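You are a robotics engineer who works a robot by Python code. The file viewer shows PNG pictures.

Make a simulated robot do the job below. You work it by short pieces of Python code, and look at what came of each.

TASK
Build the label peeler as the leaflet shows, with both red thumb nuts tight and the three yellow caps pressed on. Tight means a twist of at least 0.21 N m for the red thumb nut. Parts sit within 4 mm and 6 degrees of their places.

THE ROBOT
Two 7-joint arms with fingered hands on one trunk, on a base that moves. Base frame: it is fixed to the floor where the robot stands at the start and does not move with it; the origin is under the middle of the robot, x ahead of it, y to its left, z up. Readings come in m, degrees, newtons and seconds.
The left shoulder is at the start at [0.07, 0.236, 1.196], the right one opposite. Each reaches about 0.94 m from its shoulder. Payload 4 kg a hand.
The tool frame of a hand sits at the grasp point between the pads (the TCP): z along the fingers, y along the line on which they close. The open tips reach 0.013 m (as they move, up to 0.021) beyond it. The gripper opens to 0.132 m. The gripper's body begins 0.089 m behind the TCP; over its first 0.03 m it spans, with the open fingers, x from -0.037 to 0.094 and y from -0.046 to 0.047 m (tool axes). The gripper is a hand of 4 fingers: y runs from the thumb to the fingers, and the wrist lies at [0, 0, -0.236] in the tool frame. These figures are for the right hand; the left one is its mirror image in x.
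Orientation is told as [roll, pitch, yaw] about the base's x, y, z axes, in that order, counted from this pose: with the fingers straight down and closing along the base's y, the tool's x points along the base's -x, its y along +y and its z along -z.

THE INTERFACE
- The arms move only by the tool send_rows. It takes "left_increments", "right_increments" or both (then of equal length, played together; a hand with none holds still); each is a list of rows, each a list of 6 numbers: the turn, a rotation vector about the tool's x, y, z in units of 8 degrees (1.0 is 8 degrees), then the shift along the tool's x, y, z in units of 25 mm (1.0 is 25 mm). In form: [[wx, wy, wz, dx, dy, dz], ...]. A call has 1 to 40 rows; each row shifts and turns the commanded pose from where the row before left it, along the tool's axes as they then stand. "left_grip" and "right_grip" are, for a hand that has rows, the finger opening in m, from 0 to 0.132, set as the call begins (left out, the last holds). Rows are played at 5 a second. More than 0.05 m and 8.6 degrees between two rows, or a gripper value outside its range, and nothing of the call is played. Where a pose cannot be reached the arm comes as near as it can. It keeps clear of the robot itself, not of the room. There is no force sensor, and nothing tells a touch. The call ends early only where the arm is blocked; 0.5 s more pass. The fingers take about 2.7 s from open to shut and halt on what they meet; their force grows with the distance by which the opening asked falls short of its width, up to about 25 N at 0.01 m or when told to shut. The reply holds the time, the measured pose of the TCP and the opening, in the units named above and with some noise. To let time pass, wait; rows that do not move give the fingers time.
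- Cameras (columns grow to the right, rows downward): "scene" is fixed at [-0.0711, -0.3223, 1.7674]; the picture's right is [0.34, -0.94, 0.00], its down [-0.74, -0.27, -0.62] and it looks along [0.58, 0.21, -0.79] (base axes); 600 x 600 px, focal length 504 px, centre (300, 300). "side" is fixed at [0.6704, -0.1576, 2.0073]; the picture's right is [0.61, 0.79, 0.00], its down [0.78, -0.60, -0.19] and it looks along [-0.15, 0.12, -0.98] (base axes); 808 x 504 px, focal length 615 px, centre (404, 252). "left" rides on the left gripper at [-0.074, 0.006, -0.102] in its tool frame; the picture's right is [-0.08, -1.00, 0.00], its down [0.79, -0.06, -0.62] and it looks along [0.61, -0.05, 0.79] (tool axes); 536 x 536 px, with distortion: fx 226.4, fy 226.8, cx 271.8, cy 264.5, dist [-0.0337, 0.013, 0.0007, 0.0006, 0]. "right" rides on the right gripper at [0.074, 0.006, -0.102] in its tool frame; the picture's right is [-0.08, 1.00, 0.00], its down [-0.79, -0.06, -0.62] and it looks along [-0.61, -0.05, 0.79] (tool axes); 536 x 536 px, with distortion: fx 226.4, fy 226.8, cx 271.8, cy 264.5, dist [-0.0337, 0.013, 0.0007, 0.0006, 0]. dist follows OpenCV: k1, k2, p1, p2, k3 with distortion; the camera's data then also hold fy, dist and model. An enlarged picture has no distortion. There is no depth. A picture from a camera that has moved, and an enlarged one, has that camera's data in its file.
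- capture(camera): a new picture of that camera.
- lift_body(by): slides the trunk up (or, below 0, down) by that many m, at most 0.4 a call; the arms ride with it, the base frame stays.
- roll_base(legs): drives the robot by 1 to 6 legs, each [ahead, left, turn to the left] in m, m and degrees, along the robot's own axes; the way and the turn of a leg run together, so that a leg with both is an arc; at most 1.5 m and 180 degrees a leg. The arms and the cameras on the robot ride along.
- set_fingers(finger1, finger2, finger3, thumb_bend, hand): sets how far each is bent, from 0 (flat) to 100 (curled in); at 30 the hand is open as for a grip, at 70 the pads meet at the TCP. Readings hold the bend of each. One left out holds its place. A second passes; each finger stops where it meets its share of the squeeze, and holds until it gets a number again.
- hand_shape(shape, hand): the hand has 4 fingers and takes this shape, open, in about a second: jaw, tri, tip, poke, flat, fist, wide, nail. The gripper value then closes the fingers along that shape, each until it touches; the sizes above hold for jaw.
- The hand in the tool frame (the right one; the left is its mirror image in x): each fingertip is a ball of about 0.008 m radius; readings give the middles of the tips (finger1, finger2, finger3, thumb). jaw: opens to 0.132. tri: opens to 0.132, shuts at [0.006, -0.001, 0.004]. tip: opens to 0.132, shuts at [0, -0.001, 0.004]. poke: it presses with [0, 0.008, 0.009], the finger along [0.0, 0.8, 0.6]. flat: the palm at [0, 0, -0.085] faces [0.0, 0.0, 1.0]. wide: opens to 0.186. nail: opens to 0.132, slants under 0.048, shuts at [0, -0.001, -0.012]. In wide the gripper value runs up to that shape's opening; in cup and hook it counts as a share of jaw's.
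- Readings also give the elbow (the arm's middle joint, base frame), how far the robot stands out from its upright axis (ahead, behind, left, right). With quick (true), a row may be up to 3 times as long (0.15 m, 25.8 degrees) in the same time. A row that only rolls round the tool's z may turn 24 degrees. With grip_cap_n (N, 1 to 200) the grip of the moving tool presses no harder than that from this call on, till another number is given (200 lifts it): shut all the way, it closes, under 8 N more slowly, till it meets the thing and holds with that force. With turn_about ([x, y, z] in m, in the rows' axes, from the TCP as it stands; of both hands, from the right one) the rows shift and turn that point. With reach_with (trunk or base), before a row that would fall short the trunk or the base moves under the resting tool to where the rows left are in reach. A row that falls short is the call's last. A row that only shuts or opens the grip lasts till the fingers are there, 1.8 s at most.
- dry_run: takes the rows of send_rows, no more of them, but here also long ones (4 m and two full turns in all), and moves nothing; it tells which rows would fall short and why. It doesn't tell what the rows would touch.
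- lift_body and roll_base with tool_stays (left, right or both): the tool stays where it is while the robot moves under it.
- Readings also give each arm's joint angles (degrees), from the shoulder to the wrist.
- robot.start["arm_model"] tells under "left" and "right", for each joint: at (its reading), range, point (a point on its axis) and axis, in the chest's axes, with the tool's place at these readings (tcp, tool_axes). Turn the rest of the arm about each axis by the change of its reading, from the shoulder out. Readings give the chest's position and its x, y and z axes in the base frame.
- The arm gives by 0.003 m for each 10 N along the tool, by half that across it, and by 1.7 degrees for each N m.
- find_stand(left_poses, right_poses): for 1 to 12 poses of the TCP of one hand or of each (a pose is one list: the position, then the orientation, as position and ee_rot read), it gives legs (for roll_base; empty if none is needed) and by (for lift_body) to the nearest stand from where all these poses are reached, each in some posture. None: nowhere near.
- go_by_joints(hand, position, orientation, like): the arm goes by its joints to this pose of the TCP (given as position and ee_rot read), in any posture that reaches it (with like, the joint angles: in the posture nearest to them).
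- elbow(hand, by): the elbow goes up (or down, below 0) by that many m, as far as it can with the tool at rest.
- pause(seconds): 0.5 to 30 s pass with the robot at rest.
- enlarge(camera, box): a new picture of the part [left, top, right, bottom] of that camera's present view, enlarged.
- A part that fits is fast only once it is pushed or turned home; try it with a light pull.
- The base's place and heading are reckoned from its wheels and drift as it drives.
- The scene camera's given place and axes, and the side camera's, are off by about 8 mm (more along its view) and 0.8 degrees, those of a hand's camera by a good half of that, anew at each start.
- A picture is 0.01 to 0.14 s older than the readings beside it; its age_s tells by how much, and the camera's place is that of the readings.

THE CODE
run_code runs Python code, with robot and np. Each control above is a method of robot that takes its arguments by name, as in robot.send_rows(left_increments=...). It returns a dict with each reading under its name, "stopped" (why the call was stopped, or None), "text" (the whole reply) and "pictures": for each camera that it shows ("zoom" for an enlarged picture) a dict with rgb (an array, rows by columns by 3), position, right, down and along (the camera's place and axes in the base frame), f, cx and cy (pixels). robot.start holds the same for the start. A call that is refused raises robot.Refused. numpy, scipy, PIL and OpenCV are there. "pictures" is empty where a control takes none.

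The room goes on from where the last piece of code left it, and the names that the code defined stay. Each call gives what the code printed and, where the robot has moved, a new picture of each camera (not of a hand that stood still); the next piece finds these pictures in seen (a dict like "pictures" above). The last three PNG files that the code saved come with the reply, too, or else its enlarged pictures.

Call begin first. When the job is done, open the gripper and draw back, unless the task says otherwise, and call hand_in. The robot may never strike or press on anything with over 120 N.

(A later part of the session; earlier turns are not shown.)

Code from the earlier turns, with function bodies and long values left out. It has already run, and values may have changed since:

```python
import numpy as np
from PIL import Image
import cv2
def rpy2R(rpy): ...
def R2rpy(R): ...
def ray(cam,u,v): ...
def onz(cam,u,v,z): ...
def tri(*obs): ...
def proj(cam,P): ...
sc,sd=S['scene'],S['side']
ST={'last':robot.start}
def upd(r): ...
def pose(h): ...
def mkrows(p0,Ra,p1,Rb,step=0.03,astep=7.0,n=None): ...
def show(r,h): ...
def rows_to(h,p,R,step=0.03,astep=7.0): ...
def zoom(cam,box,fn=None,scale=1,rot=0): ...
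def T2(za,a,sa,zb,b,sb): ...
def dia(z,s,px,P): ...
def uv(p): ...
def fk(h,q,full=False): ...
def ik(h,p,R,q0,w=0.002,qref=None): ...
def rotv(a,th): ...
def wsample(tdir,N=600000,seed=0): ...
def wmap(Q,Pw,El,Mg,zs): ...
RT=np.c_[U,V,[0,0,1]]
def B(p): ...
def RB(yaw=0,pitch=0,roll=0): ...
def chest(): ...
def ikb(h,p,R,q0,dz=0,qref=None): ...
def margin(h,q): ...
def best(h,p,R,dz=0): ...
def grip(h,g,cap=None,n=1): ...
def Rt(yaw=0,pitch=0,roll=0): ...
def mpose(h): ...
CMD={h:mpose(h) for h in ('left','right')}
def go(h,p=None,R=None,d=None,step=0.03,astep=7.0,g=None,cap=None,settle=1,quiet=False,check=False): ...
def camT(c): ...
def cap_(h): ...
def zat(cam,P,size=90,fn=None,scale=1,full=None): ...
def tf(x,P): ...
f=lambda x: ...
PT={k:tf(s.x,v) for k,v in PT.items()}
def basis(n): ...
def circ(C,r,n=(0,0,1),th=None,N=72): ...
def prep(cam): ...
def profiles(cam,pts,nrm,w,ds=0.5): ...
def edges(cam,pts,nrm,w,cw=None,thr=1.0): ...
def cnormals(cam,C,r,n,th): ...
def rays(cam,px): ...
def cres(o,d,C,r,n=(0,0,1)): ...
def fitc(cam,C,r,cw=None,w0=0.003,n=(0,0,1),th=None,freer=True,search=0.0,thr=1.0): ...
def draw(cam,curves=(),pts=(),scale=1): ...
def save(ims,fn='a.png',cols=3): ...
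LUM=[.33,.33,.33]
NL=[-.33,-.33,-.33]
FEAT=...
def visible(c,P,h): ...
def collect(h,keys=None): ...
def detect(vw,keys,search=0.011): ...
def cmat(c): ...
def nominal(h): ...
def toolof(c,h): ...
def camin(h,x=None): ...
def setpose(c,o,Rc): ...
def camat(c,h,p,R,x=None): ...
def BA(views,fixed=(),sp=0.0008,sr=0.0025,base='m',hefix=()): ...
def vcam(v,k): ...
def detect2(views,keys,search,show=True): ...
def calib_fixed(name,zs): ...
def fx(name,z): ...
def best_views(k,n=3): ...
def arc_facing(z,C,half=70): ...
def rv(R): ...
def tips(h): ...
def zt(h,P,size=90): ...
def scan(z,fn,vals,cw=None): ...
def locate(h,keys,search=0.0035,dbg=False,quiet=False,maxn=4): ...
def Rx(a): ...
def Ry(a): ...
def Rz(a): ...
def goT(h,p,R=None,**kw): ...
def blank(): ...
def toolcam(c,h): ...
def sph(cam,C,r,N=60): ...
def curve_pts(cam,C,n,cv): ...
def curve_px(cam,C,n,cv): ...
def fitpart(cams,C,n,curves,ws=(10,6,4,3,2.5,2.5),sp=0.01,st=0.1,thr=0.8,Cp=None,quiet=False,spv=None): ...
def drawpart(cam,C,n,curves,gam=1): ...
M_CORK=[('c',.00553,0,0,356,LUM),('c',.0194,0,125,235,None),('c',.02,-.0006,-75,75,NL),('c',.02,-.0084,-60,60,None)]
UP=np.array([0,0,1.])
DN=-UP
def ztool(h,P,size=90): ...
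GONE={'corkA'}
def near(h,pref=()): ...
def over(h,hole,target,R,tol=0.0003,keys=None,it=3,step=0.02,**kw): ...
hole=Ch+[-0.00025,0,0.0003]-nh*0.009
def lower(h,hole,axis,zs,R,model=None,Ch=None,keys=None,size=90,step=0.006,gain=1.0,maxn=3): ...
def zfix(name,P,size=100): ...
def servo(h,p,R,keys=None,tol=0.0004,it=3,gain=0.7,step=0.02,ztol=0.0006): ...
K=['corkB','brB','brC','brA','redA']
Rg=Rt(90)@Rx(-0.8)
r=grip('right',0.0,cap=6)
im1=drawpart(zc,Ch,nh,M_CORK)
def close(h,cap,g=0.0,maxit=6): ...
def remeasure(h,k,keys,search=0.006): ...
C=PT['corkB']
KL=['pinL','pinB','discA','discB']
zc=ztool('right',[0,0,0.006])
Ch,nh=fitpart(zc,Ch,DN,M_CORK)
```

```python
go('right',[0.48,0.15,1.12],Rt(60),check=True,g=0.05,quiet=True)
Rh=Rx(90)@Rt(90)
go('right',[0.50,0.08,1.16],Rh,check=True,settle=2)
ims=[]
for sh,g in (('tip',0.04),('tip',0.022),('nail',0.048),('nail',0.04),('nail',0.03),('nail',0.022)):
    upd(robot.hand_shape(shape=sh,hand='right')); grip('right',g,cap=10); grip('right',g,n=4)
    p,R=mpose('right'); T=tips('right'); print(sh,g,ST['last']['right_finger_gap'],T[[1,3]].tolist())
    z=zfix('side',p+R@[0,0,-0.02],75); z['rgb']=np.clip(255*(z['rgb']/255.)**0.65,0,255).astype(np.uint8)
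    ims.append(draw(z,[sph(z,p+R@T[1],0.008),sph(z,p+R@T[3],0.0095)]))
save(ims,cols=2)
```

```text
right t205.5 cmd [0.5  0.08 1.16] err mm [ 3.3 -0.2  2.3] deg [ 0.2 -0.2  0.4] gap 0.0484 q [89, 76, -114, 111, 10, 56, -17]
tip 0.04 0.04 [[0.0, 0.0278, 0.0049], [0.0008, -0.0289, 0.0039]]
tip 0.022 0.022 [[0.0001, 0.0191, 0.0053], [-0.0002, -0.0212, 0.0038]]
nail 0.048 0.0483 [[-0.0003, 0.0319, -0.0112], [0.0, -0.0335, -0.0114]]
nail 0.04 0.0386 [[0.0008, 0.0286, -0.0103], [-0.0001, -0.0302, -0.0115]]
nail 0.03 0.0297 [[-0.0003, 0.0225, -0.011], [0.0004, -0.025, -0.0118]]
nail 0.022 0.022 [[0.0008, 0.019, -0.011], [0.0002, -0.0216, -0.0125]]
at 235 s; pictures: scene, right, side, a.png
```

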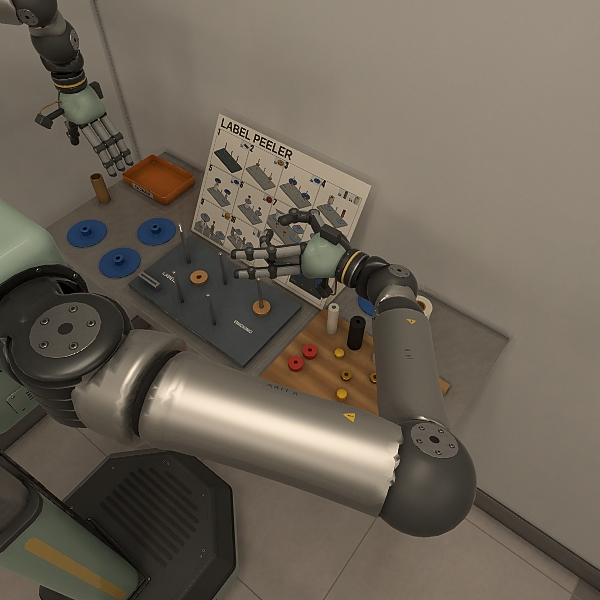

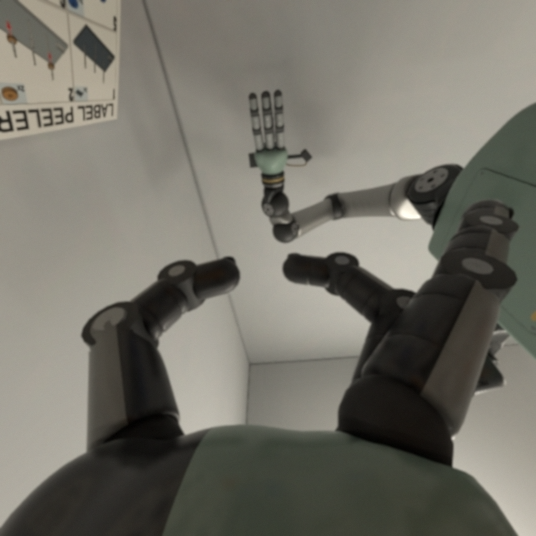

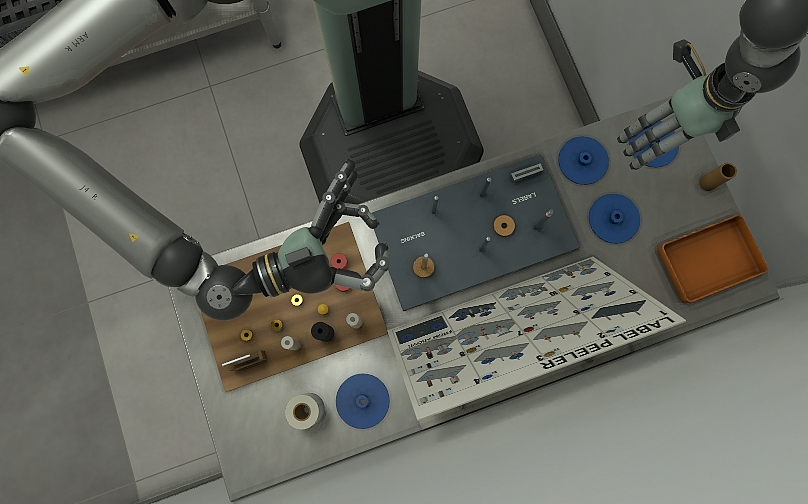

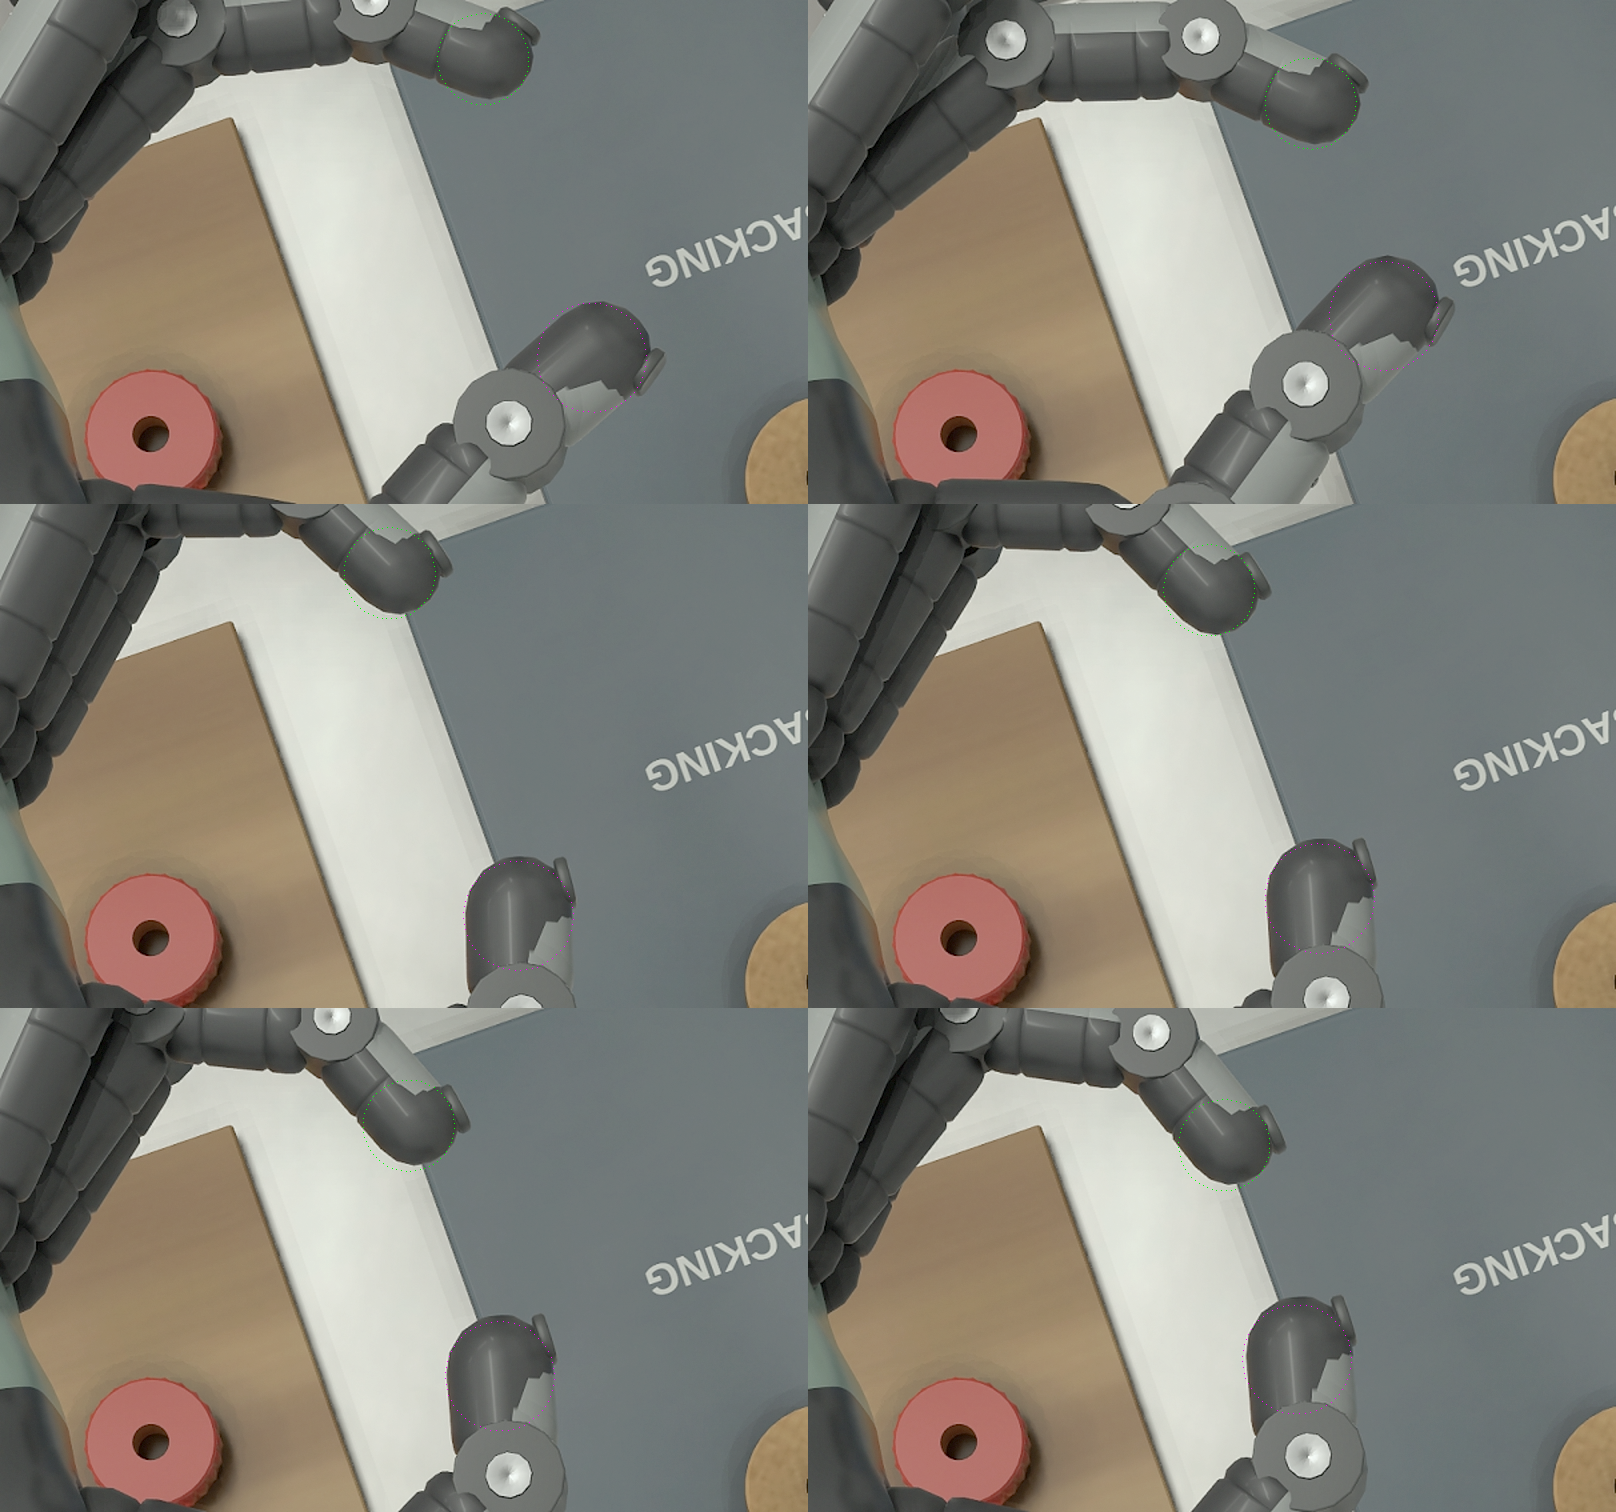

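```python
def gridim(z,p,R,ax,off=0):
    im=cv2.resize(np.clip(255*(z['rgb']/255.)**0.7,0,255).astype(np.uint8),None,fx=1.6,fy=1.6,interpolation=cv2.INTER_CUBIC)
    def P(a,zz):
        v=np.zeros(3);v[ax]=a;v[2]=zz;v[1-ax]=off;return tuple((proj(z,p+R@v)*1.6).astype(int).tolist())
    for a in np.arange(-0.1,0.121,0.02):
        cv2.line(im,P(a,0.02),P(a,-0.2),(0,255,0) if abs(a)>1e-6 else (255,0,0),1); cv2.putText(im,'%d'%round(a*1e3),P(a,0.024),0,0.5,(0,0,255),2)
    for zz in np.arange(-0.2,0.021,0.02):
        cv2.line(im,P(-0.1,zz),P(0.12,zz),(0,255,0) if abs(zz)>1e-6 else (255,0,0),1); cv2.putText(im,'%d'%round(zz*1e3),P(-0.06,zz),0,0.5,(0,0,255),2)
    return im
grip('right',0.048);grip('right',0.048,n=3)
p,R=mpose('right'); z=zfix('side',p+R@[0,0.01,-0.08],210); Image.fromarray(gridim(z,p,R,1)).save('a.png')
go('right',R=Rh@Rz(90),check=True,settle=2)
p,R=mpose('right'); z=zfix('side',p+R@[0.01,0,-0.08],210); Image.fromarray(gridim(z,p,R,0)).save('b.png')
c0=onz(fx('side',seen['side']),504,225.5,0.8595)
za,zb_=zfix('side',c0),zfix('scene',c0); F=fitc(za,c0,.0055,LUM,search=0.004)
C2,n2=fitpart([za,zb_],F['C'],UP,M_CORK[:3],ws=(5,3,2.5,2.5)); PT['corkB']=np.r_[C2[:2],0.8595]
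```

```text
right t239.5 cmd [0.5  0.08 1.16] err mm [2.8 0.1 2.1] deg [ 0.  -0.   0.2] gap 0.0488 q [82, 77, -106, 112, 6, 56, 72]
  part C [504.37 313.98 858.92] n [0.0232 0.0605 0.9979] inl [1.0, 0.0, 0.97, 0.98, 0.04, 1.0] rms 0.50 sd [0.04 0.06 0.12] [0.7  0.51]
at 240 s; pictures: scene, right, side, a.png, b.png
```

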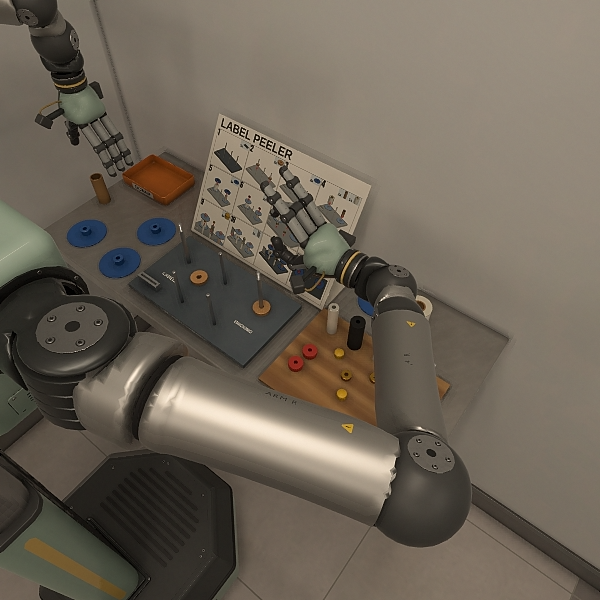

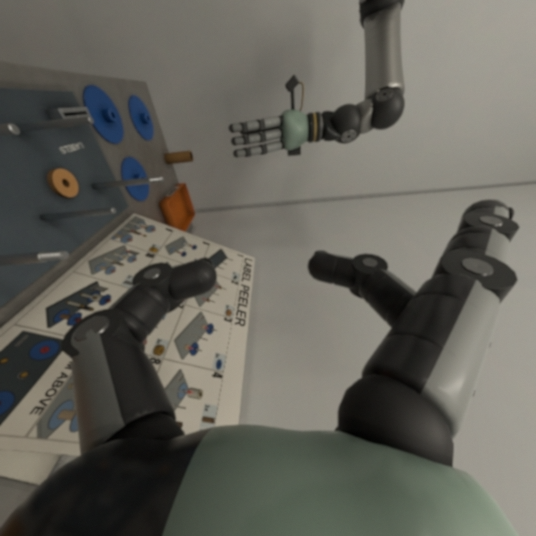

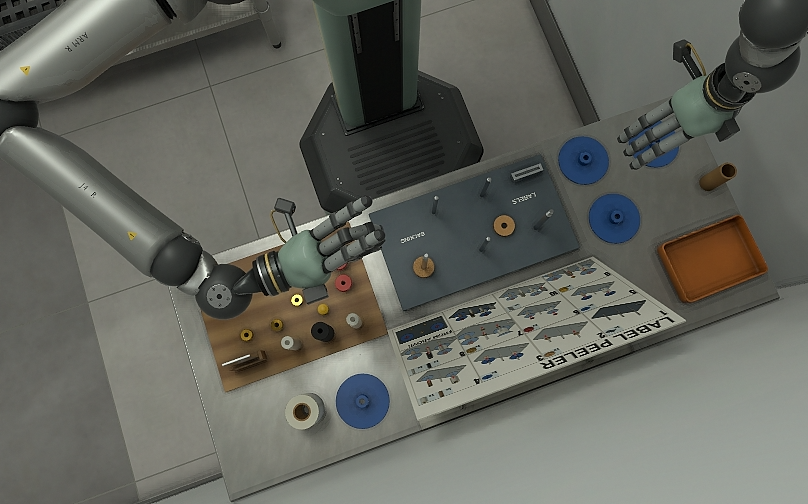

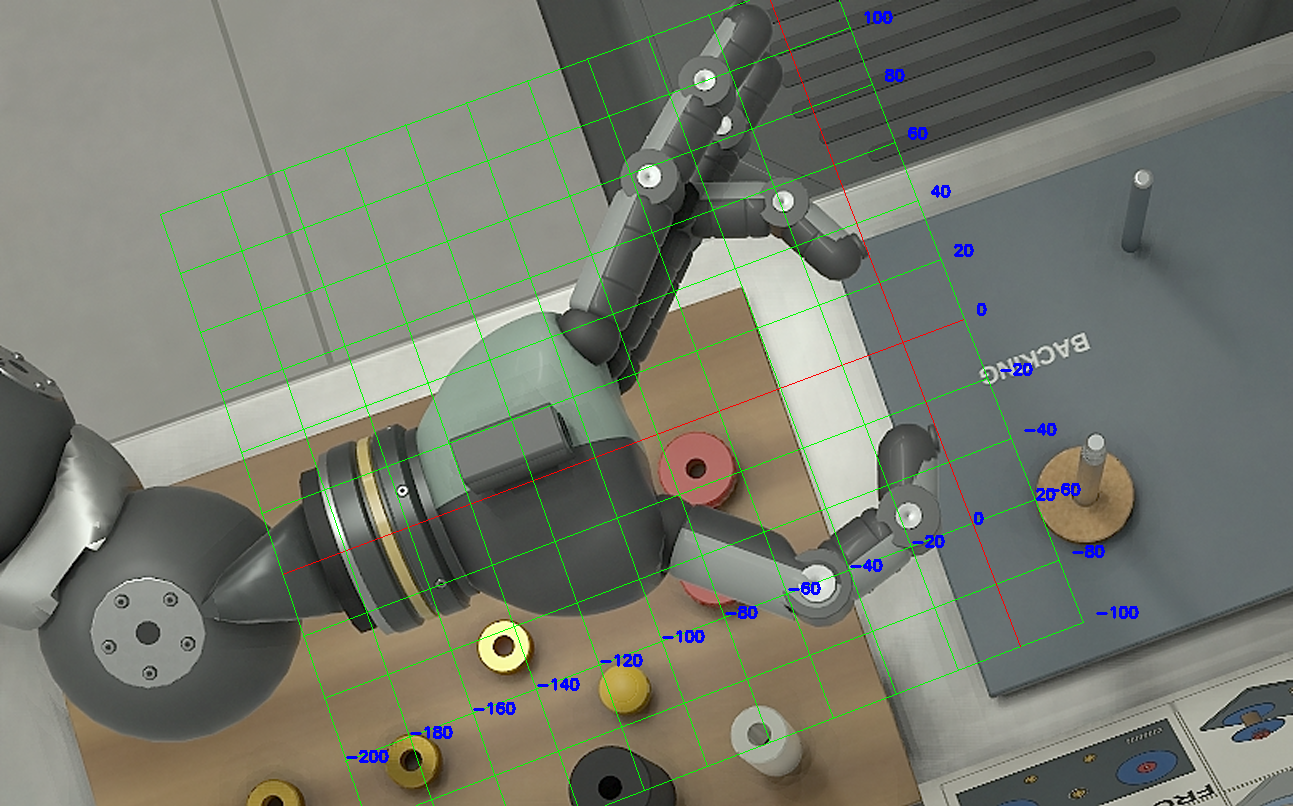

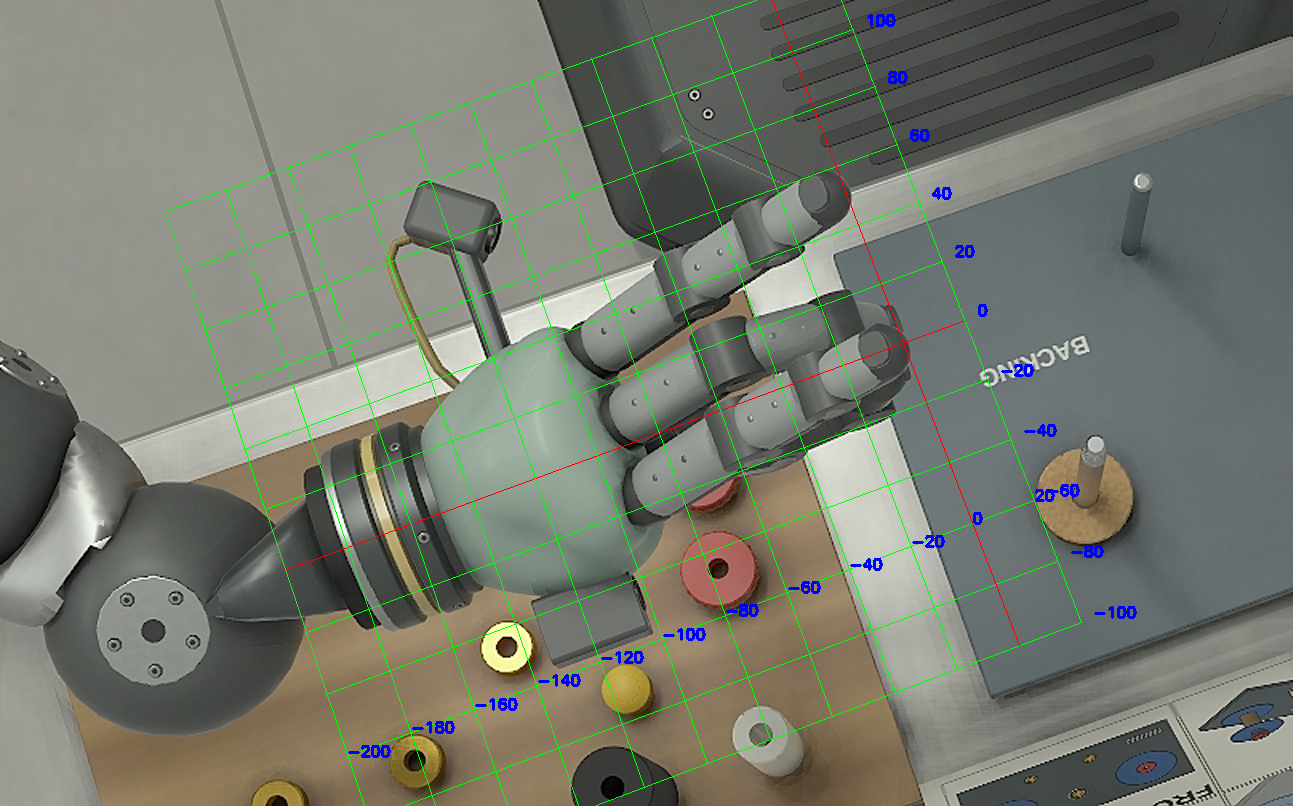

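```python
def chain(pts,r,n=6):
    out=[]
    for a,b in zip(pts[:-1],pts[1:]):
        for t in np.linspace(0,1,n): out.append(np.r_[np.array(a)*(1-t)+np.array(b)*t,r])
    return out
def boxpts(x,y,z,r=0,st=8):
    g=[np.linspace(a+r,b-r,max(2,int((b-a-2*r)/st)+2)) for a,b in(x,y,z)]
    P=np.stack(np.meshgrid(*g),-1).reshape(-1,3); return list(np.c_[P,np.full(len(P),r)])
BODY=boxpts((-40,40),(-46,47),(-150,-85),12)+boxpts((-60,-38),(-11,11),(-136,-99),2,5)+boxpts((63,95),(-8,20),(-132,-96),3,5)+chain([(40,6,-118),(70,6,-118)],6)+chain([(0,0,-150),(0,0,-195)],36)+chain([(0,0,-236),(0,0,-290)],48)
def handpts(h,shape,g):
    g=g*500; S_=list(BODY); tipS=[]
    if shape=='nail':
        f=[(30,-88),(62,-52),(g+28,-22),(g+8,-11)]; t=[(-22,-85),(-60,-48),(-g-29,-16),(-g-9.5,-11.5)]
    else:
        f=[(30,-88),(g*.6+41,-43),(g+24-g*.15,-10),(g+8,5)]; t=[(-22,-85),(-g*.6-40,-47),(-g-16,-14),(-g-9.5,3.5)]
    flat=[(32,-88),(66,-54),(87,-30),(103,-11)]
    for x in(23,0,-23):
        ff=f if (shape=='jaw' or x==0) else flat
        S_+=chain([(x,*q) for q in ff[:3]],10.5)+chain([(x,*q) for q in ff[2:]],8.5)
    S_+=chain([(0,*q) for q in t[:3]],12)+chain([(0,*q) for q in t[2:]],10)
    A=np.array(S_)/1000
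    if h=='left': A[:,0]*=-1
    return A
ZT,ZB,ZP=0.8345,0.8425,0.8505
OBS={}
def cyl(k,r,z0,z1,c=None): OBS[k]=('c',np.array(PT[k][:2] if c is None else c[:2]),r,z0,z1)
for k in('pinR','pinL','pinB'): cyl(k,.004,ZP,.955)
for k in('spL','spR'): cyl(k,.005,ZP,.9785)
for k in('redA','redB'): cyl(k,.016,ZB,.8565)
for k in('brA','brB','brC'): cyl(k,.011,ZB,.8525)
for k in('capA','capB','capC'): cyl(k,.0105,ZB,.856)
for k in('whA','whB'): cyl(k,.011,ZB,.9265)
cyl('blk',.016,ZB,.9265); cyl('roll',.03,ZT,.9146); cyl('core',.016,ZT,.9146)
for k in('discA','discB','discC','discD'): cyl(k,.012,ZT,.8527); cyl(k+'f',.05,ZT,.8377,PT[k])
cyl('corkR',.02,ZP,.8595,PT['spR'])
OBS['slot']=('b',np.array([.415,.361,ZP]),np.array([.432,.426,.871]))
OBS['peel']=('b',np.array([.571,-.249,ZB]),np.array([.577,-.198,.938])); OBS['holder']=('b',np.array([.561,-.258,ZB]),np.array([.587,-.189,.875]))
OBS['tray']=('b',np.array([.64,.55,ZT]),np.array([.78,.74,.87]))
scF,sdF=fx('scene',sc),fx('side',sd)
LF=[tri((scF,*a),(sdF,*b))[0] for a,b in [((219,113),(686,322)),((191,230),(593,256)),((321,309),(392,329)),((371,185),(418,420))]]; print(LF)
nL=np.cross(LF[0]-LF[2],LF[3]-LF[1]); nL/=np.linalg.norm(nL); nL*=-np.sign(nL[0]); cL=np.mean(LF,0)
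def sdf(o,P):
    if o[0]=='c':
        d=np.c_[np.linalg.norm(P[:,:2]-o[1],axis=1)-o[2],np.abs(P[:,2]-(o[3]+o[4])/2)-(o[4]-o[3])/2]
    else: d=np.abs(P-(o[1]+o[2])/2)-(o[2]-o[1])/2
    return np.linalg.norm(np.maximum(d,0),axis=1)+np.minimum(d.max(1),0)
def clear(h,p,R,shape,g,skip=(),up=0.0,n=3):
    A=handpts(h,shape,g); P=p+A[:,:3]@R.T; r_=A[:,3]
    if up: m=int(up/0.01)+1; P=np.concatenate([P+[0,0,d] for d in np.linspace(0,up,m)]); r_=np.tile(r_,m)
    out=[(float((sdf(o,P)-r_).min()),k) for k,o in OBS.items() if k not in skip and np.linalg.norm(o[1][:2]-p[:2])<0.3]
    d=np.maximum((P-cL)@nL,np.maximum(np.maximum(0.04-P[:,1],P[:,1]-0.46),P[:,2]-1.105)); out.append((float((d-r_).min()),'leaflet'))
    out.sort(); return [(k,round(d*1e3,1)) for d,k in out[:n]]
C=PT['corkB']
for yaw in range(-90,271,10):
    print(yaw,clear('right',np.r_[C[:2],ZP+0.0005],Rt(yaw),'nail',0.048,up=0.13),'| jaw',clear('right',np.r_[C[:2],ZP+0.015],Rt(yaw),'jaw',0.05,up=0.13,n=1))
```

```text
[array([0.769 , 0.4528, 1.0996]), array([0.6171, 0.4551, 0.8408]), array([0.6131, 0.0429, 0.8373]), array([0.7615, 0.0345, 1.1014])]
-90 [('spL', 2.8), ('pinL', 4.0), ('leaflet', 10.1)] | jaw [('spL', 2.8)]
-80 [('pinL', -1.8), ('pinB', 2.3), ('spL', 7.7)] | jaw [('pinL', 3.1)]
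-70 [('pinB', -0.7), ('pinL', 0.5), ('spL', 2.3)] | jaw [('spL', 2.3)]
-60 [('pinB', -0.8), ('spL', -0.2), ('pinL', 8.7)] | jaw [('spL', -0.5)]
-50 [('spL', -9.0), ('pinB', 1.9), ('pinL', 16.2)] | jaw [('spL', -9.6)]
-40 [('spL', -11.3), ('pinB', 11.5), ('pinL', 14.0)] | jaw [('spL', -10.1)]
-30 [('spL', -7.3), ('pinB', 8.2), ('pinL', 15.0)] | jaw [('spL', -5.5)]
-20 [('spL', -12.8), ('pinB', 4.1), ('pinL', 18.9)] | jaw [('spL', -8.7)]
-10 [('spL', -5.8), ('pinB', 3.7), ('pinL', 16.3)] | jaw [('spL', -4.8)]
0 [('spL', -13.7), ('pinL', 4.0), ('pinB', 7.4)] | jaw [('spL', -13.7)]
10 [('spL', -5.1), ('pinL', -4.9), ('pinB', 0.7)] | jaw [('spL', -5.0)]
20 [('pinB', -9.4), ('pinL', -4.9), ('spL', 0.9)] | jaw [('pinB', -6.0)]
30 [('pinB', -9.9), ('slot', -7.5), ('pinL', -1.6)] | jaw [('pinB', -6.3)]
40 [('slot', -14.0), ('pinB', 0.2), ('pinL', 10.3)] | jaw [('pinB', 1.3)]
50 [('slot', -6.6), ('spL', 2.9), ('pinB', 7.6)] | jaw [('spL', 2.9)]
60 [('slot', -13.8), ('spL', -3.1), ('pinB', 3.9)] | jaw [('spL', -3.1)]
70 [('slot', -12.0), ('spL', -2.3), ('pinL', 2.4)] | jaw [('spL', -2.3)]
80 [('pinL', -9.0), ('spL', -1.7), ('slot', -0.7)] | jaw [('spL', -1.7)]
90 [('pinL', -7.1), ('spL', 7.8), ('pinB', 13.4)] | jaw [('pinL', 3.2)]
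100 [('pinL', -2.2), ('pinB', 5.7), ('spL', 7.6)] | jaw [('pinL', 3.7)]
110 [('pinB', -4.0), ('pinL', -1.2), ('spL', 2.7)] | jaw [('spL', 2.7)]
120 [('pinL', -13.8), ('pinB', -3.9), ('spL', 1.4)] | jaw [('pinL', 0.0)]
130 [('pinL', -3.2), ('pinB', -2.2), ('spL', 4.3)] | jaw [('pinL', 0.3)]
140 [('spL', 1.8), ('pinB', 5.7), ('pinL', 7.6)] | jaw [('spL', 2.3)]
150 [('spL', -8.6), ('pinB', 8.1), ('pinL', 14.5)] | jaw [('spL', -6.4)]
160 [('spL', -13.5), ('pinB', 3.6), ('pinL', 18.8)] | jaw [('spL', -9.3)]
170 [('spL', -3.5), ('pinB', -0.9), ('pinL', 15.8)] | jaw [('spL', -2.3)]
180 [('pinB', -10.0), ('spL', 6.8), ('pinL', 9.8)] | jaw [('pinB', -10.2)]
190 [('pinB', -7.9), ('spL', 2.4), ('pinL', 10.0)] | jaw [('pinB', -6.3)]
200 [('pinB', -8.6), ('spL', 1.5), ('pinL', 9.3)] | jaw [('pinB', -5.3)]
210 [('pinB', -9.1), ('spL', 4.8), ('pinL', 12.3)] | jaw [('pinB', -5.6)]
220 [('pinB', -7.3), ('spL', 10.4), ('pinL', 20.4)] | jaw [('pinB', -5.8)]
230 [('pinB', -10.6), ('spL', 7.3), ('pinL', 16.6)] | jaw [('pinB', -10.6)]
240 [('spL', -2.7), ('pinB', -1.4), ('leaflet', 12.0)] | jaw [('spL', -2.7)]
250 [('spL', -7.2), ('pinB', 3.4), ('leaflet', 8.8)] | jaw [('spL', -4.1)]
260 [('spL', -3.0), ('pinB', 7.8), ('leaflet', 8.3)] | jaw [('spL', -2.8)]
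270 [('spL', 2.8), ('pinL', 4.0), ('leaflet', 10.1)] | jaw [('spL', 2.8)]
at 240 s; pictures: none, as the robot has not moved
```

```python
res=[]
for h in('right','left'):
  for yaw in range(-100,260,5):
    for ty in (-10,-5,0,5,10):
      for tx in (0,-3):
        R=Rt(yaw)@Ry(ty)@Rx(tx); p=np.r_[C[:2],ZP+0.0105]-R@[0,0,-0.0112]
        A=handpts(h,'nail',0.048); low=(p+A[:,:3]@R.T)[:,2]-A[:,3]; fl=low[np.abs(A[:,1])>0.08].min()-ZP
        c_=clear(h,p,R,'nail',0.048,up=0.02); res.append((c_[0][1],h,yaw,ty,tx,round(fl*1e3,1),c_))
res.sort(key=lambda t:-t[0])
for t in [t for t in res if t[5]>1][:25]: print(t)
```

```text
(7.5, 'left', -95, 0, -3, np.float64(7.2), [('spL', 7.5), ('pinL', 7.8), ('pinB', 10.8)])
(4.2, 'right', -95, -5, -3, np.float64(5.2), [('spL', 4.2), ('leaflet', 10.3), ('pinL', 10.5)])
(4.2, 'left', -95, -5, -3, np.float64(5.2), [('spL', 4.2), ('leaflet', 10.3), ('pinL', 10.5)])
(4.0, 'left', -90, 0, 0, np.float64(1.8), [('pinL', 4.0), ('pinB', 6.3), ('spL', 7.8)])
(3.0, 'right', -90, 0, -3, np.float64(7.2), [('pinL', 3.0), ('spL', 6.2), ('leaflet', 12.3)])
(3.0, 'right', 175, 10, -3, np.float64(3.1), [('spL', 3.0), ('pinB', 4.0), ('pinL', 9.5)])
(3.0, 'left', -90, 0, -3, np.float64(7.2), [('pinL', 3.0), ('pinB', 10.0), ('leaflet', 12.3)])
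(3.0, 'left', 175, 10, -3, np.float64(3.1), [('spL', 3.0), ('pinB', 4.0), ('pinL', 6.8)])
(2.8, 'right', -90, 0, 0, np.float64(1.8), [('spL', 2.8), ('pinL', 4.0), ('leaflet', 9.5)])
(2.8, 'left', -95, 0, 0, np.float64(1.8), [('spL', 2.8), ('pinL', 8.5), ('leaflet', 8.5)])
(2.7, 'left', -95, 5, -3, np.float64(5.2), [('pinB', 2.7), ('pinL', 5.1), ('spL', 10.3)])
(2.6, 'left', -100, 0, -3, np.float64(7.2), [('spL', 2.6), ('pinB', 8.6), ('leaflet', 10.5)])
(2.6, 'left', 135, 0, 0, np.float64(1.8), [('pinL', 2.6), ('pinB', 6.5), ('spL', 6.7)])
(2.4, 'right', -90, -5, -3, np.float64(5.2), [('spL', 2.4), ('pinL', 5.5), ('leaflet', 11.8)])
(2.4, 'right', 140, -5, -3, np.float64(5.2), [('spL', 2.4), ('pinB', 5.7), ('pinL', 12.2)])
(2.4, 'left', -90, -5, -3, np.float64(5.2), [('spL', 2.4), ('pinL', 5.5), ('pinB', 7.7)])
(2.4, 'left', 140, -5, -3, np.float64(5.2), [('spL', 2.4), ('pinB', 5.7), ('pinL', 12.2)])
(2.1, 'left', -100, -5, -3, np.float64(5.2), [('spL', 2.1), ('leaflet', 9.5), ('pinL', 14.7)])
(2.0, 'right', -100, -5, -3, np.float64(5.2), [('spL', 2.0), ('leaflet', 9.5), ('pinL', 14.7)])
(2.0, 'left', -60, 5, -3, np.float64(5.2), [('pinB', 2.0), ('spL', 4.7), ('pinL', 10.7)])
(1.8, 'right', 140, 0, 0, np.float64(1.8), [('spL', 1.8), ('pinB', 5.7), ('pinL', 7.6)])
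(1.8, 'right', 140, 0, -3, np.float64(7.2), [('spL', 1.8), ('pinL', 7.7), ('pinB', 9.5)])
(1.8, 'left', -55, 10, -3, np.float64(3.1), [('pinB', 1.8), ('spL', 4.9), ('leaflet', 15.4)])
(1.8, 'left', 140, 0, 0, np.float64(1.8), [('spL', 1.8), ('pinL', 7.6), ('pinB', 11.5)])
(1.8, 'left', 140, 0, -3, np.float64(7.2), [('spL', 1.8), ('pinL', 7.7), ('pinB', 13.8)])
at 240 s; pictures: none, as the robot has not moved
```

```python
go('right',[0.48,0.0,1.12],Rt(90),check=True,quiet=True,settle=0)
go('right',[0.46,-0.08,1.06],Rt(60),check=True,quiet=True,settle=0)
Rn=Rt(265)@Rx(-3)
for zz in (1.03,0.93,0.851):
  for q0 in ([110,10,-115,105,-60,10,160],[100,35,-110,105,-70,0,150],[100,35,-100,105,-80,0,150]):
    q,e,el=ikb('left',B([C[0],C[1],zz]),RT@Rn,q0); print(zz,np.round(q),round(e,4),el)
for yaw in (262,263,264,265,266,267):
  for ty in(0,2):
    R=Rt(yaw)@Ry(ty)@Rx(-3); p=np.r_[C[:2],ZP+0.0105]-R@[0,0,-0.0112]; print(yaw,ty,clear('left',p,R,'nail',0.048,up=0.14,n=4))
```

```text
1.03 [100.  25. -97. 112. -84.   5. 172.] 0.0035 [0.4364 0.5938 1.3655]
1.03 [100.  25. -97. 112. -84.   5. 172.] 0.0035 [0.4364 0.5938 1.3655]
1.03 [100.  25. -97. 112. -84.   5. 172.] 0.0035 [0.4364 0.5938 1.3655]
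0.93 [  98.   22. -112.  110.  -69.   -3.  172.] 0.0 [0.4454 0.5757 1.343 ]
0.93 [  95.   23. -109.  109.  -72.   -4.  171.] 0.0 [0.4451 0.5805 1.3284]
0.93 [  90.   24. -102.  108.  -78.   -7.  170.] 0.0 [0.4436 0.5867 1.3033]
0.851 [  95.   16. -125.  104.  -55.   -6.  171.] 0.0 [0.4543 0.5454 1.3239]
0.851 [  86.   21. -113.  102.  -66.  -11.  166.] 0.0 [0.447  0.5703 1.2769]
0.851 [  82.   22. -107.  101.  -71.  -14.  164.] 0.0 [0.4417 0.5781 1.2544]
262 0 [('spL', 4.5), ('pinB', 9.4), ('leaflet', 10.8), ('pinL', 10.8)]
262 2 [('spL', 5.5), ('pinB', 6.2), ('pinL', 9.7), ('leaflet', 11.2)]
263 0 [('spL', 5.5), ('pinL', 9.8), ('pinB', 9.8), ('leaflet', 10.9)]
263 2 [('spL', 6.4), ('pinB', 6.7), ('pinL', 8.7), ('leaflet', 11.3)]
264 0 [('spL', 6.5), ('pinL', 8.8), ('pinB', 10.3), ('leaflet', 11.1)]
264 2 [('pinB', 7.1), ('spL', 7.2), ('pinL', 7.7), ('leaflet', 11.5)]
265 0 [('spL', 7.5), ('pinL', 7.8), ('pinB', 10.8), ('leaflet', 11.3)]
265 2 [('pinL', 6.7), ('pinB', 7.6), ('spL', 8.1), ('leaflet', 11.7)]
266 0 [('pinL', 6.8), ('spL', 8.5), ('pinB', 11.3), ('leaflet', 11.6)]
266 2 [('pinL', 5.7), ('pinB', 8.1), ('spL', 9.0), ('leaflet', 12.0)]
267 0 [('pinL', 5.8), ('spL', 9.5), ('leaflet', 11.8), ('pinB', 11.9)]
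267 2 [('pinL', 4.7), ('pinB', 8.6), ('spL', 9.9), ('leaflet', 12.3)]
at 245 s; pictures: scene, right, side
```

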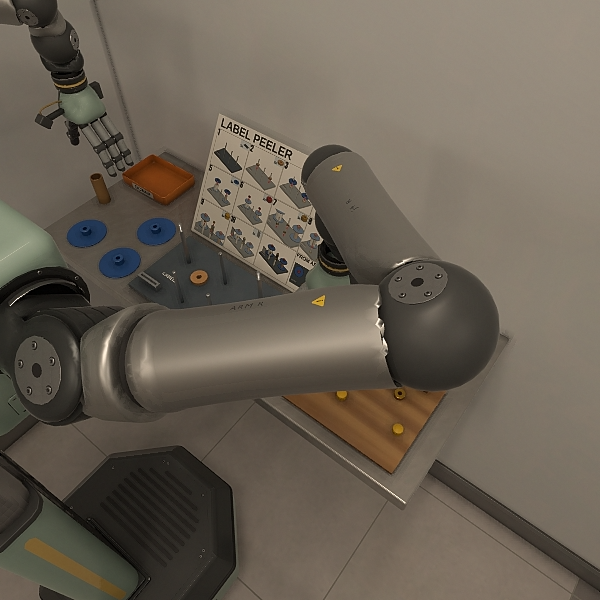

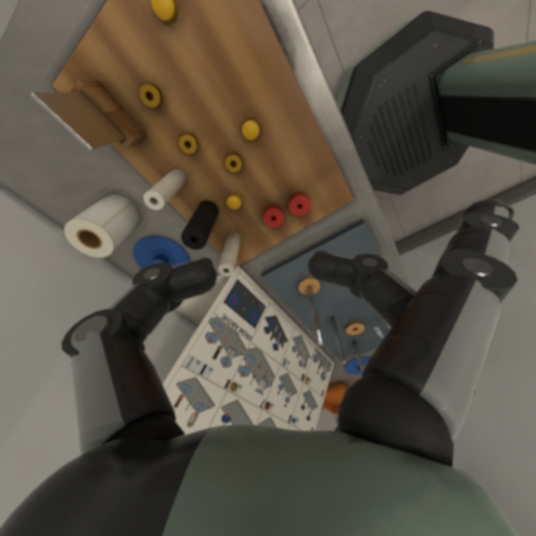

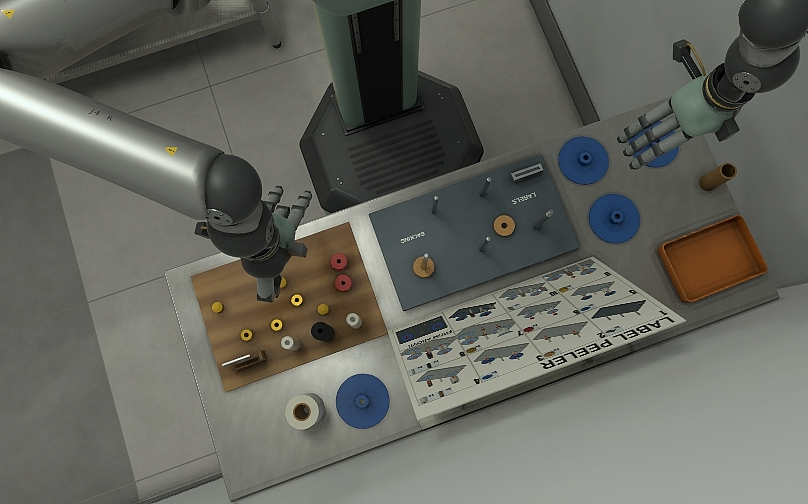

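```python
def lift(by):
    r=upd(robot.lift_body(by=by))
    for h in CMD: print(h,'after lift',np.round((mpose(h)[0]-CMD[h][0]-[0,0,by])*1e3,1)); CMD[h]=(CMD[h][0]+[0,0,by],CMD[h][1])
    print(r['trunk travel left (down, up)'])
lift(0.08)
upd(robot.hand_shape(shape='nail',hand='left')); grip('left',0.048,cap=10)
go('left',[0.50,0.40,1.06],Rt(230),check=True)
go('left',[C[0],C[1],1.01],Rt(262)@Rx(-3),check=True,settle=2)
print(tips('left'))
GONE.discard('corkB')
locate('left',['corkB','pinB','pinL','spL','discA','discB'],dbg=True)
for zz in(0.96,0.85):
    print(robot.dry_run(left_increments=mkrows(*CMD['left'],np.r_[C[:2],zz],Rn))['text'])
```

```text
left after lift [ 0.2  0.1 -2.6]
right after lift [3.1 0.1 0.1]
[-0.871, 0.069]
left t252.7 cmd [0.5  0.4  1.06] err mm [ 2.6  0.5 -1.7] deg [ 0.  -0.1  0.1] gap 0.049 q [110, 34, -120, 117, -66, 6, 131]
left t254.3 cmd [0.5044 0.314  1.01  ] err mm [ 0.9  1.1 -0.5] deg [ 0.2 -0.2  0.1] gap 0.049 q [100, 21, -116, 111, -66, -2, 170]
[[-0.0234  0.1011 -0.0095]
 [ 0.0005  0.0322 -0.0112]
 [ 0.0227  0.1014 -0.0098]
 [ 0.0001 -0.0339 -0.0123]]
  loc ['corkB', 'pinB', 'pinL', 'spL'] true [0.5056 0.3155 1.0089] true-cmd [ 1.23  1.53 -1.1 ] [ 0.16 -0.17  0.19] true-read [ 0.4  0.2 -0.2] res 0.8
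every row is in reach
left fingertips at the last pose, as now bent (base frame): [[0.661, 0.084, 0.974], [0.606, 0.132, 0.972], [0.679, 0.127, 0.974], [0.545, 0.157, 0.969]]
every row is in reach
left fingertips at the last pose, as now bent (base frame): [[0.661, 0.084, 0.865], [0.606, 0.132, 0.862], [0.679, 0.127, 0.865], [0.546, 0.157, 0.859]]
at 254 s; pictures: scene, right, left, side, loc.png
```

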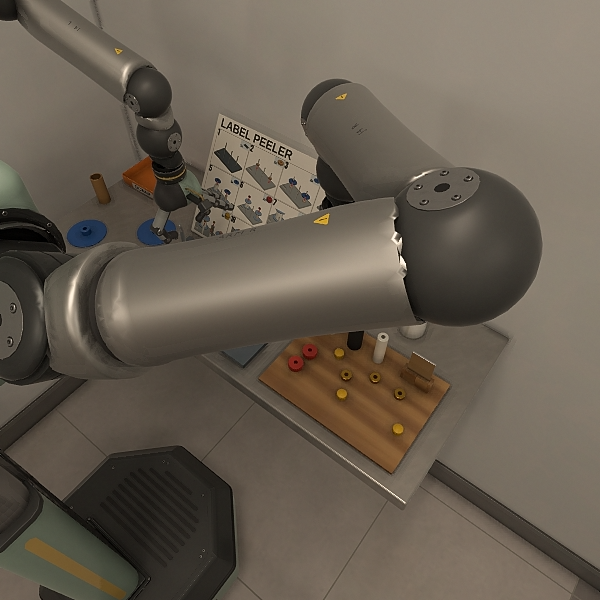

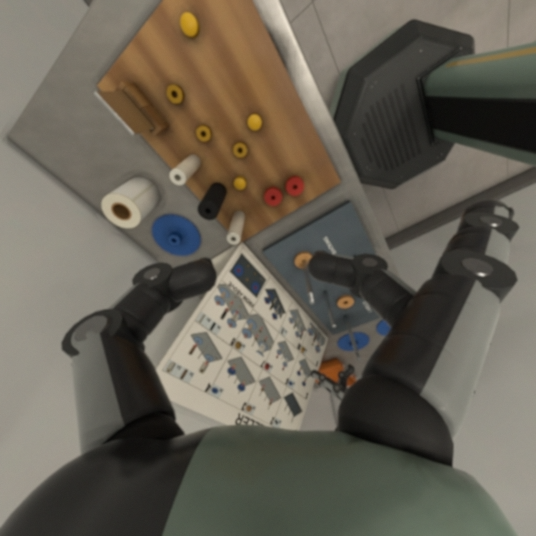

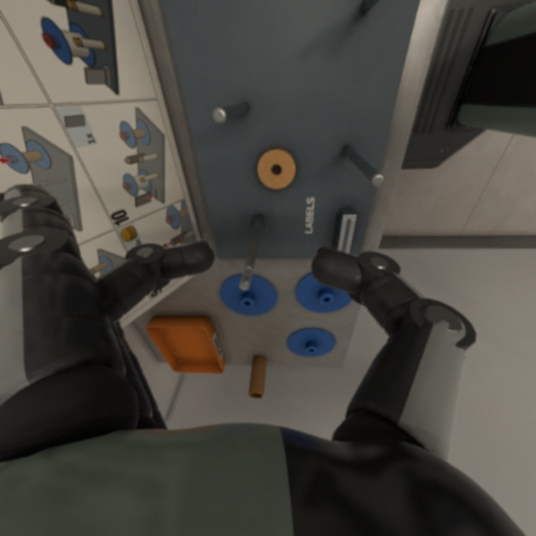

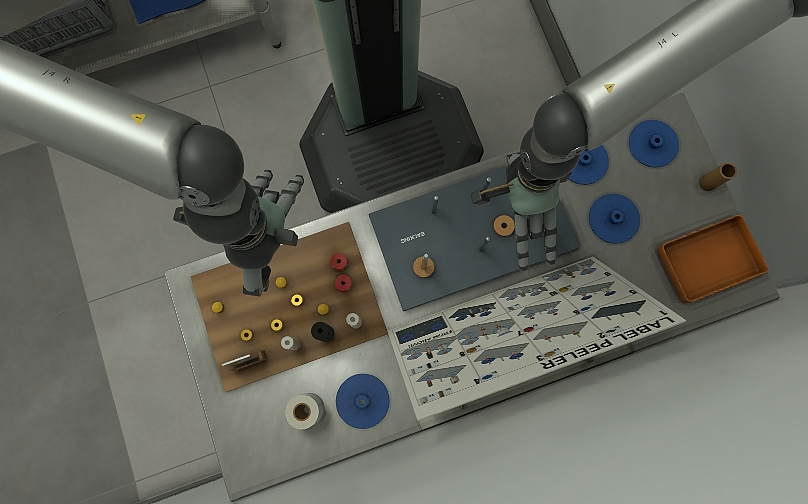

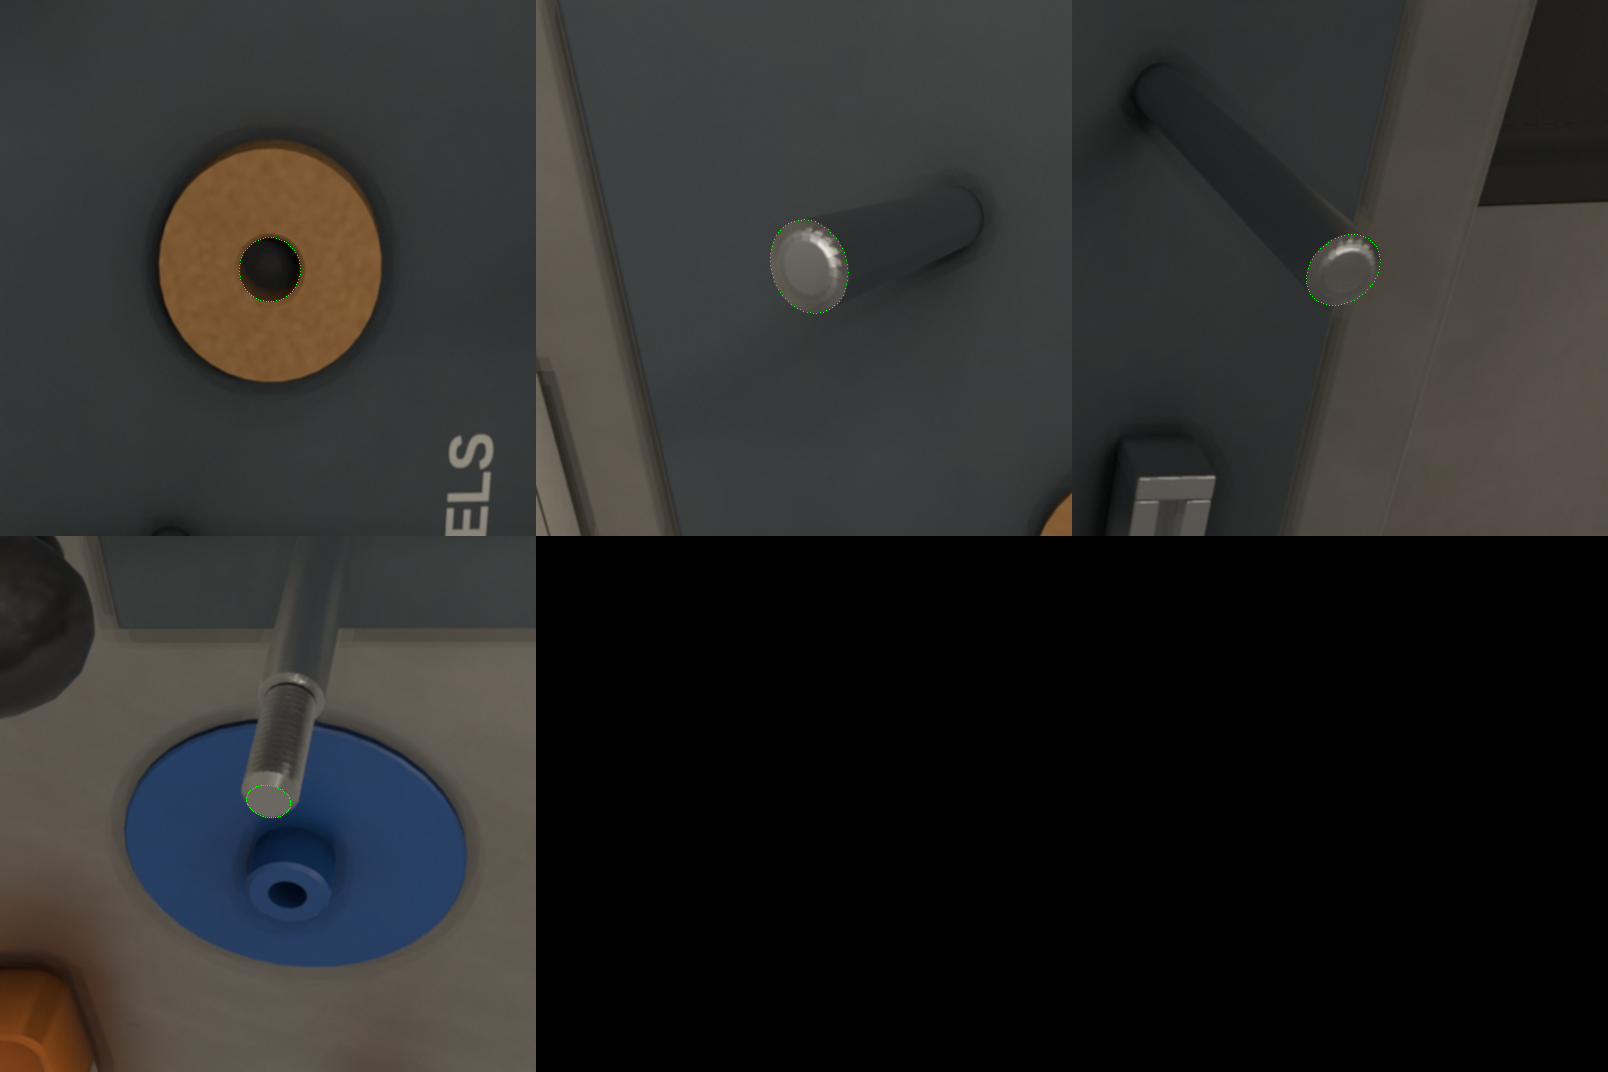

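```python
M_CORKF=[('c',.0055,-.001,0,356,LUM),('c',.02,0,100,260,None),('c',.02,0,-80,80,NL),('c',.02,-.0084,-60,60,None)]
locate('left',['pinB','pinL','spL','discA','discB'])
z=zt('left',C); C2,n2=fitpart(z,np.r_[C[:2],0.8595],UP,M_CORKF[:3],spv=[.01,.01,.00005],st=0.001)
C=C2; PT['corkB']=C2-[0,0,0.001]
KC=['corkB','pinB','spL','discA','discB','discC','core']
pg=np.r_[C[:2],ZP+0.0105]-Rn@[0,-0.0001,-0.0115]; print(pg)
goT('left',[pg[0],pg[1],0.96],Rn,step=0.012,settle=2,check=True); locate('left',KC)
goT('left',[pg[0],pg[1],0.91],Rn,step=0.012,settle=2,check=True); locate('left',KC)
goT('left',[pg[0],pg[1],0.875],Rn,step=0.008,settle=2,check=True); locate('left',KC,dbg=True)
print(tips('left'))
```

```text
loc ['pinB', 'pinL', 'spL', 'discA'] true [0.5056 0.3156 1.0089] true-cmd [ 1.26  1.6  -1.12] [ 0.08 -0.13  0.19] true-read [ 0.4  0.2 -0.3] res 0.3
  part C [504.28 314.04 859.5 ] n [0. 0. 1.] inl [1.0, 1.0, 1.0] rms 0.20 sd [0.02 0.02 0.05] [0.06 0.06]
[0.505  0.314  0.8495]
left t255.8 cmd [0.5037 0.3124 0.9611] err mm [ 0.2 -0.3 -3.2] deg [0.  0.2 0. ] gap 0.049 q [93, 20, -116, 106, -65, -8, 170]
  loc ['corkB', 'pinB', 'spL', 'discA'] true [0.5049 0.3131 0.9593] true-cmd [ 1.15  0.71 -1.82] [0.09 0.03 0.06] true-read [0.5 1.5 0.5] res 0.5
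left t257.3 cmd [0.5038 0.3133 0.9118] err mm [ 0.7  0.1 -0.2] deg [0.  0.2 0. ] gap 0.049 q [85, 20, -115, 100, -64, -12, 165]
  loc ['corkB', 'discA', 'discC'] true [0.5055 0.314  0.9115] true-cmd [ 1.66  0.7  -0.34] [ 0.1  -0.02  0.02] true-read [ 0.3  0.7 -0.1] res 0.0
left t258.9 cmd [0.5033 0.3133 0.8753] err mm [ 1.  -0.9 -0.2] deg [0.1 0.1 0.1] gap 0.049 q [81, 19, -116, 96, -61, -15, 162]
  loc ['corkB', 'discA'] true [0.5047 0.3142 0.875 ] true-cmd [ 1.42  0.87 -0.34] [0.13 0.01 0.05] true-read [ 0.1  1.5 -0.1] res 0.3
[[-0.0234  0.1011 -0.0095]
 [ 0.0005  0.0322 -0.0112]
 [ 0.0227  0.1014 -0.0098]
 [ 0.0001 -0.0339 -0.0123]]
at 259 s; pictures: scene, left, side, loc.png
```

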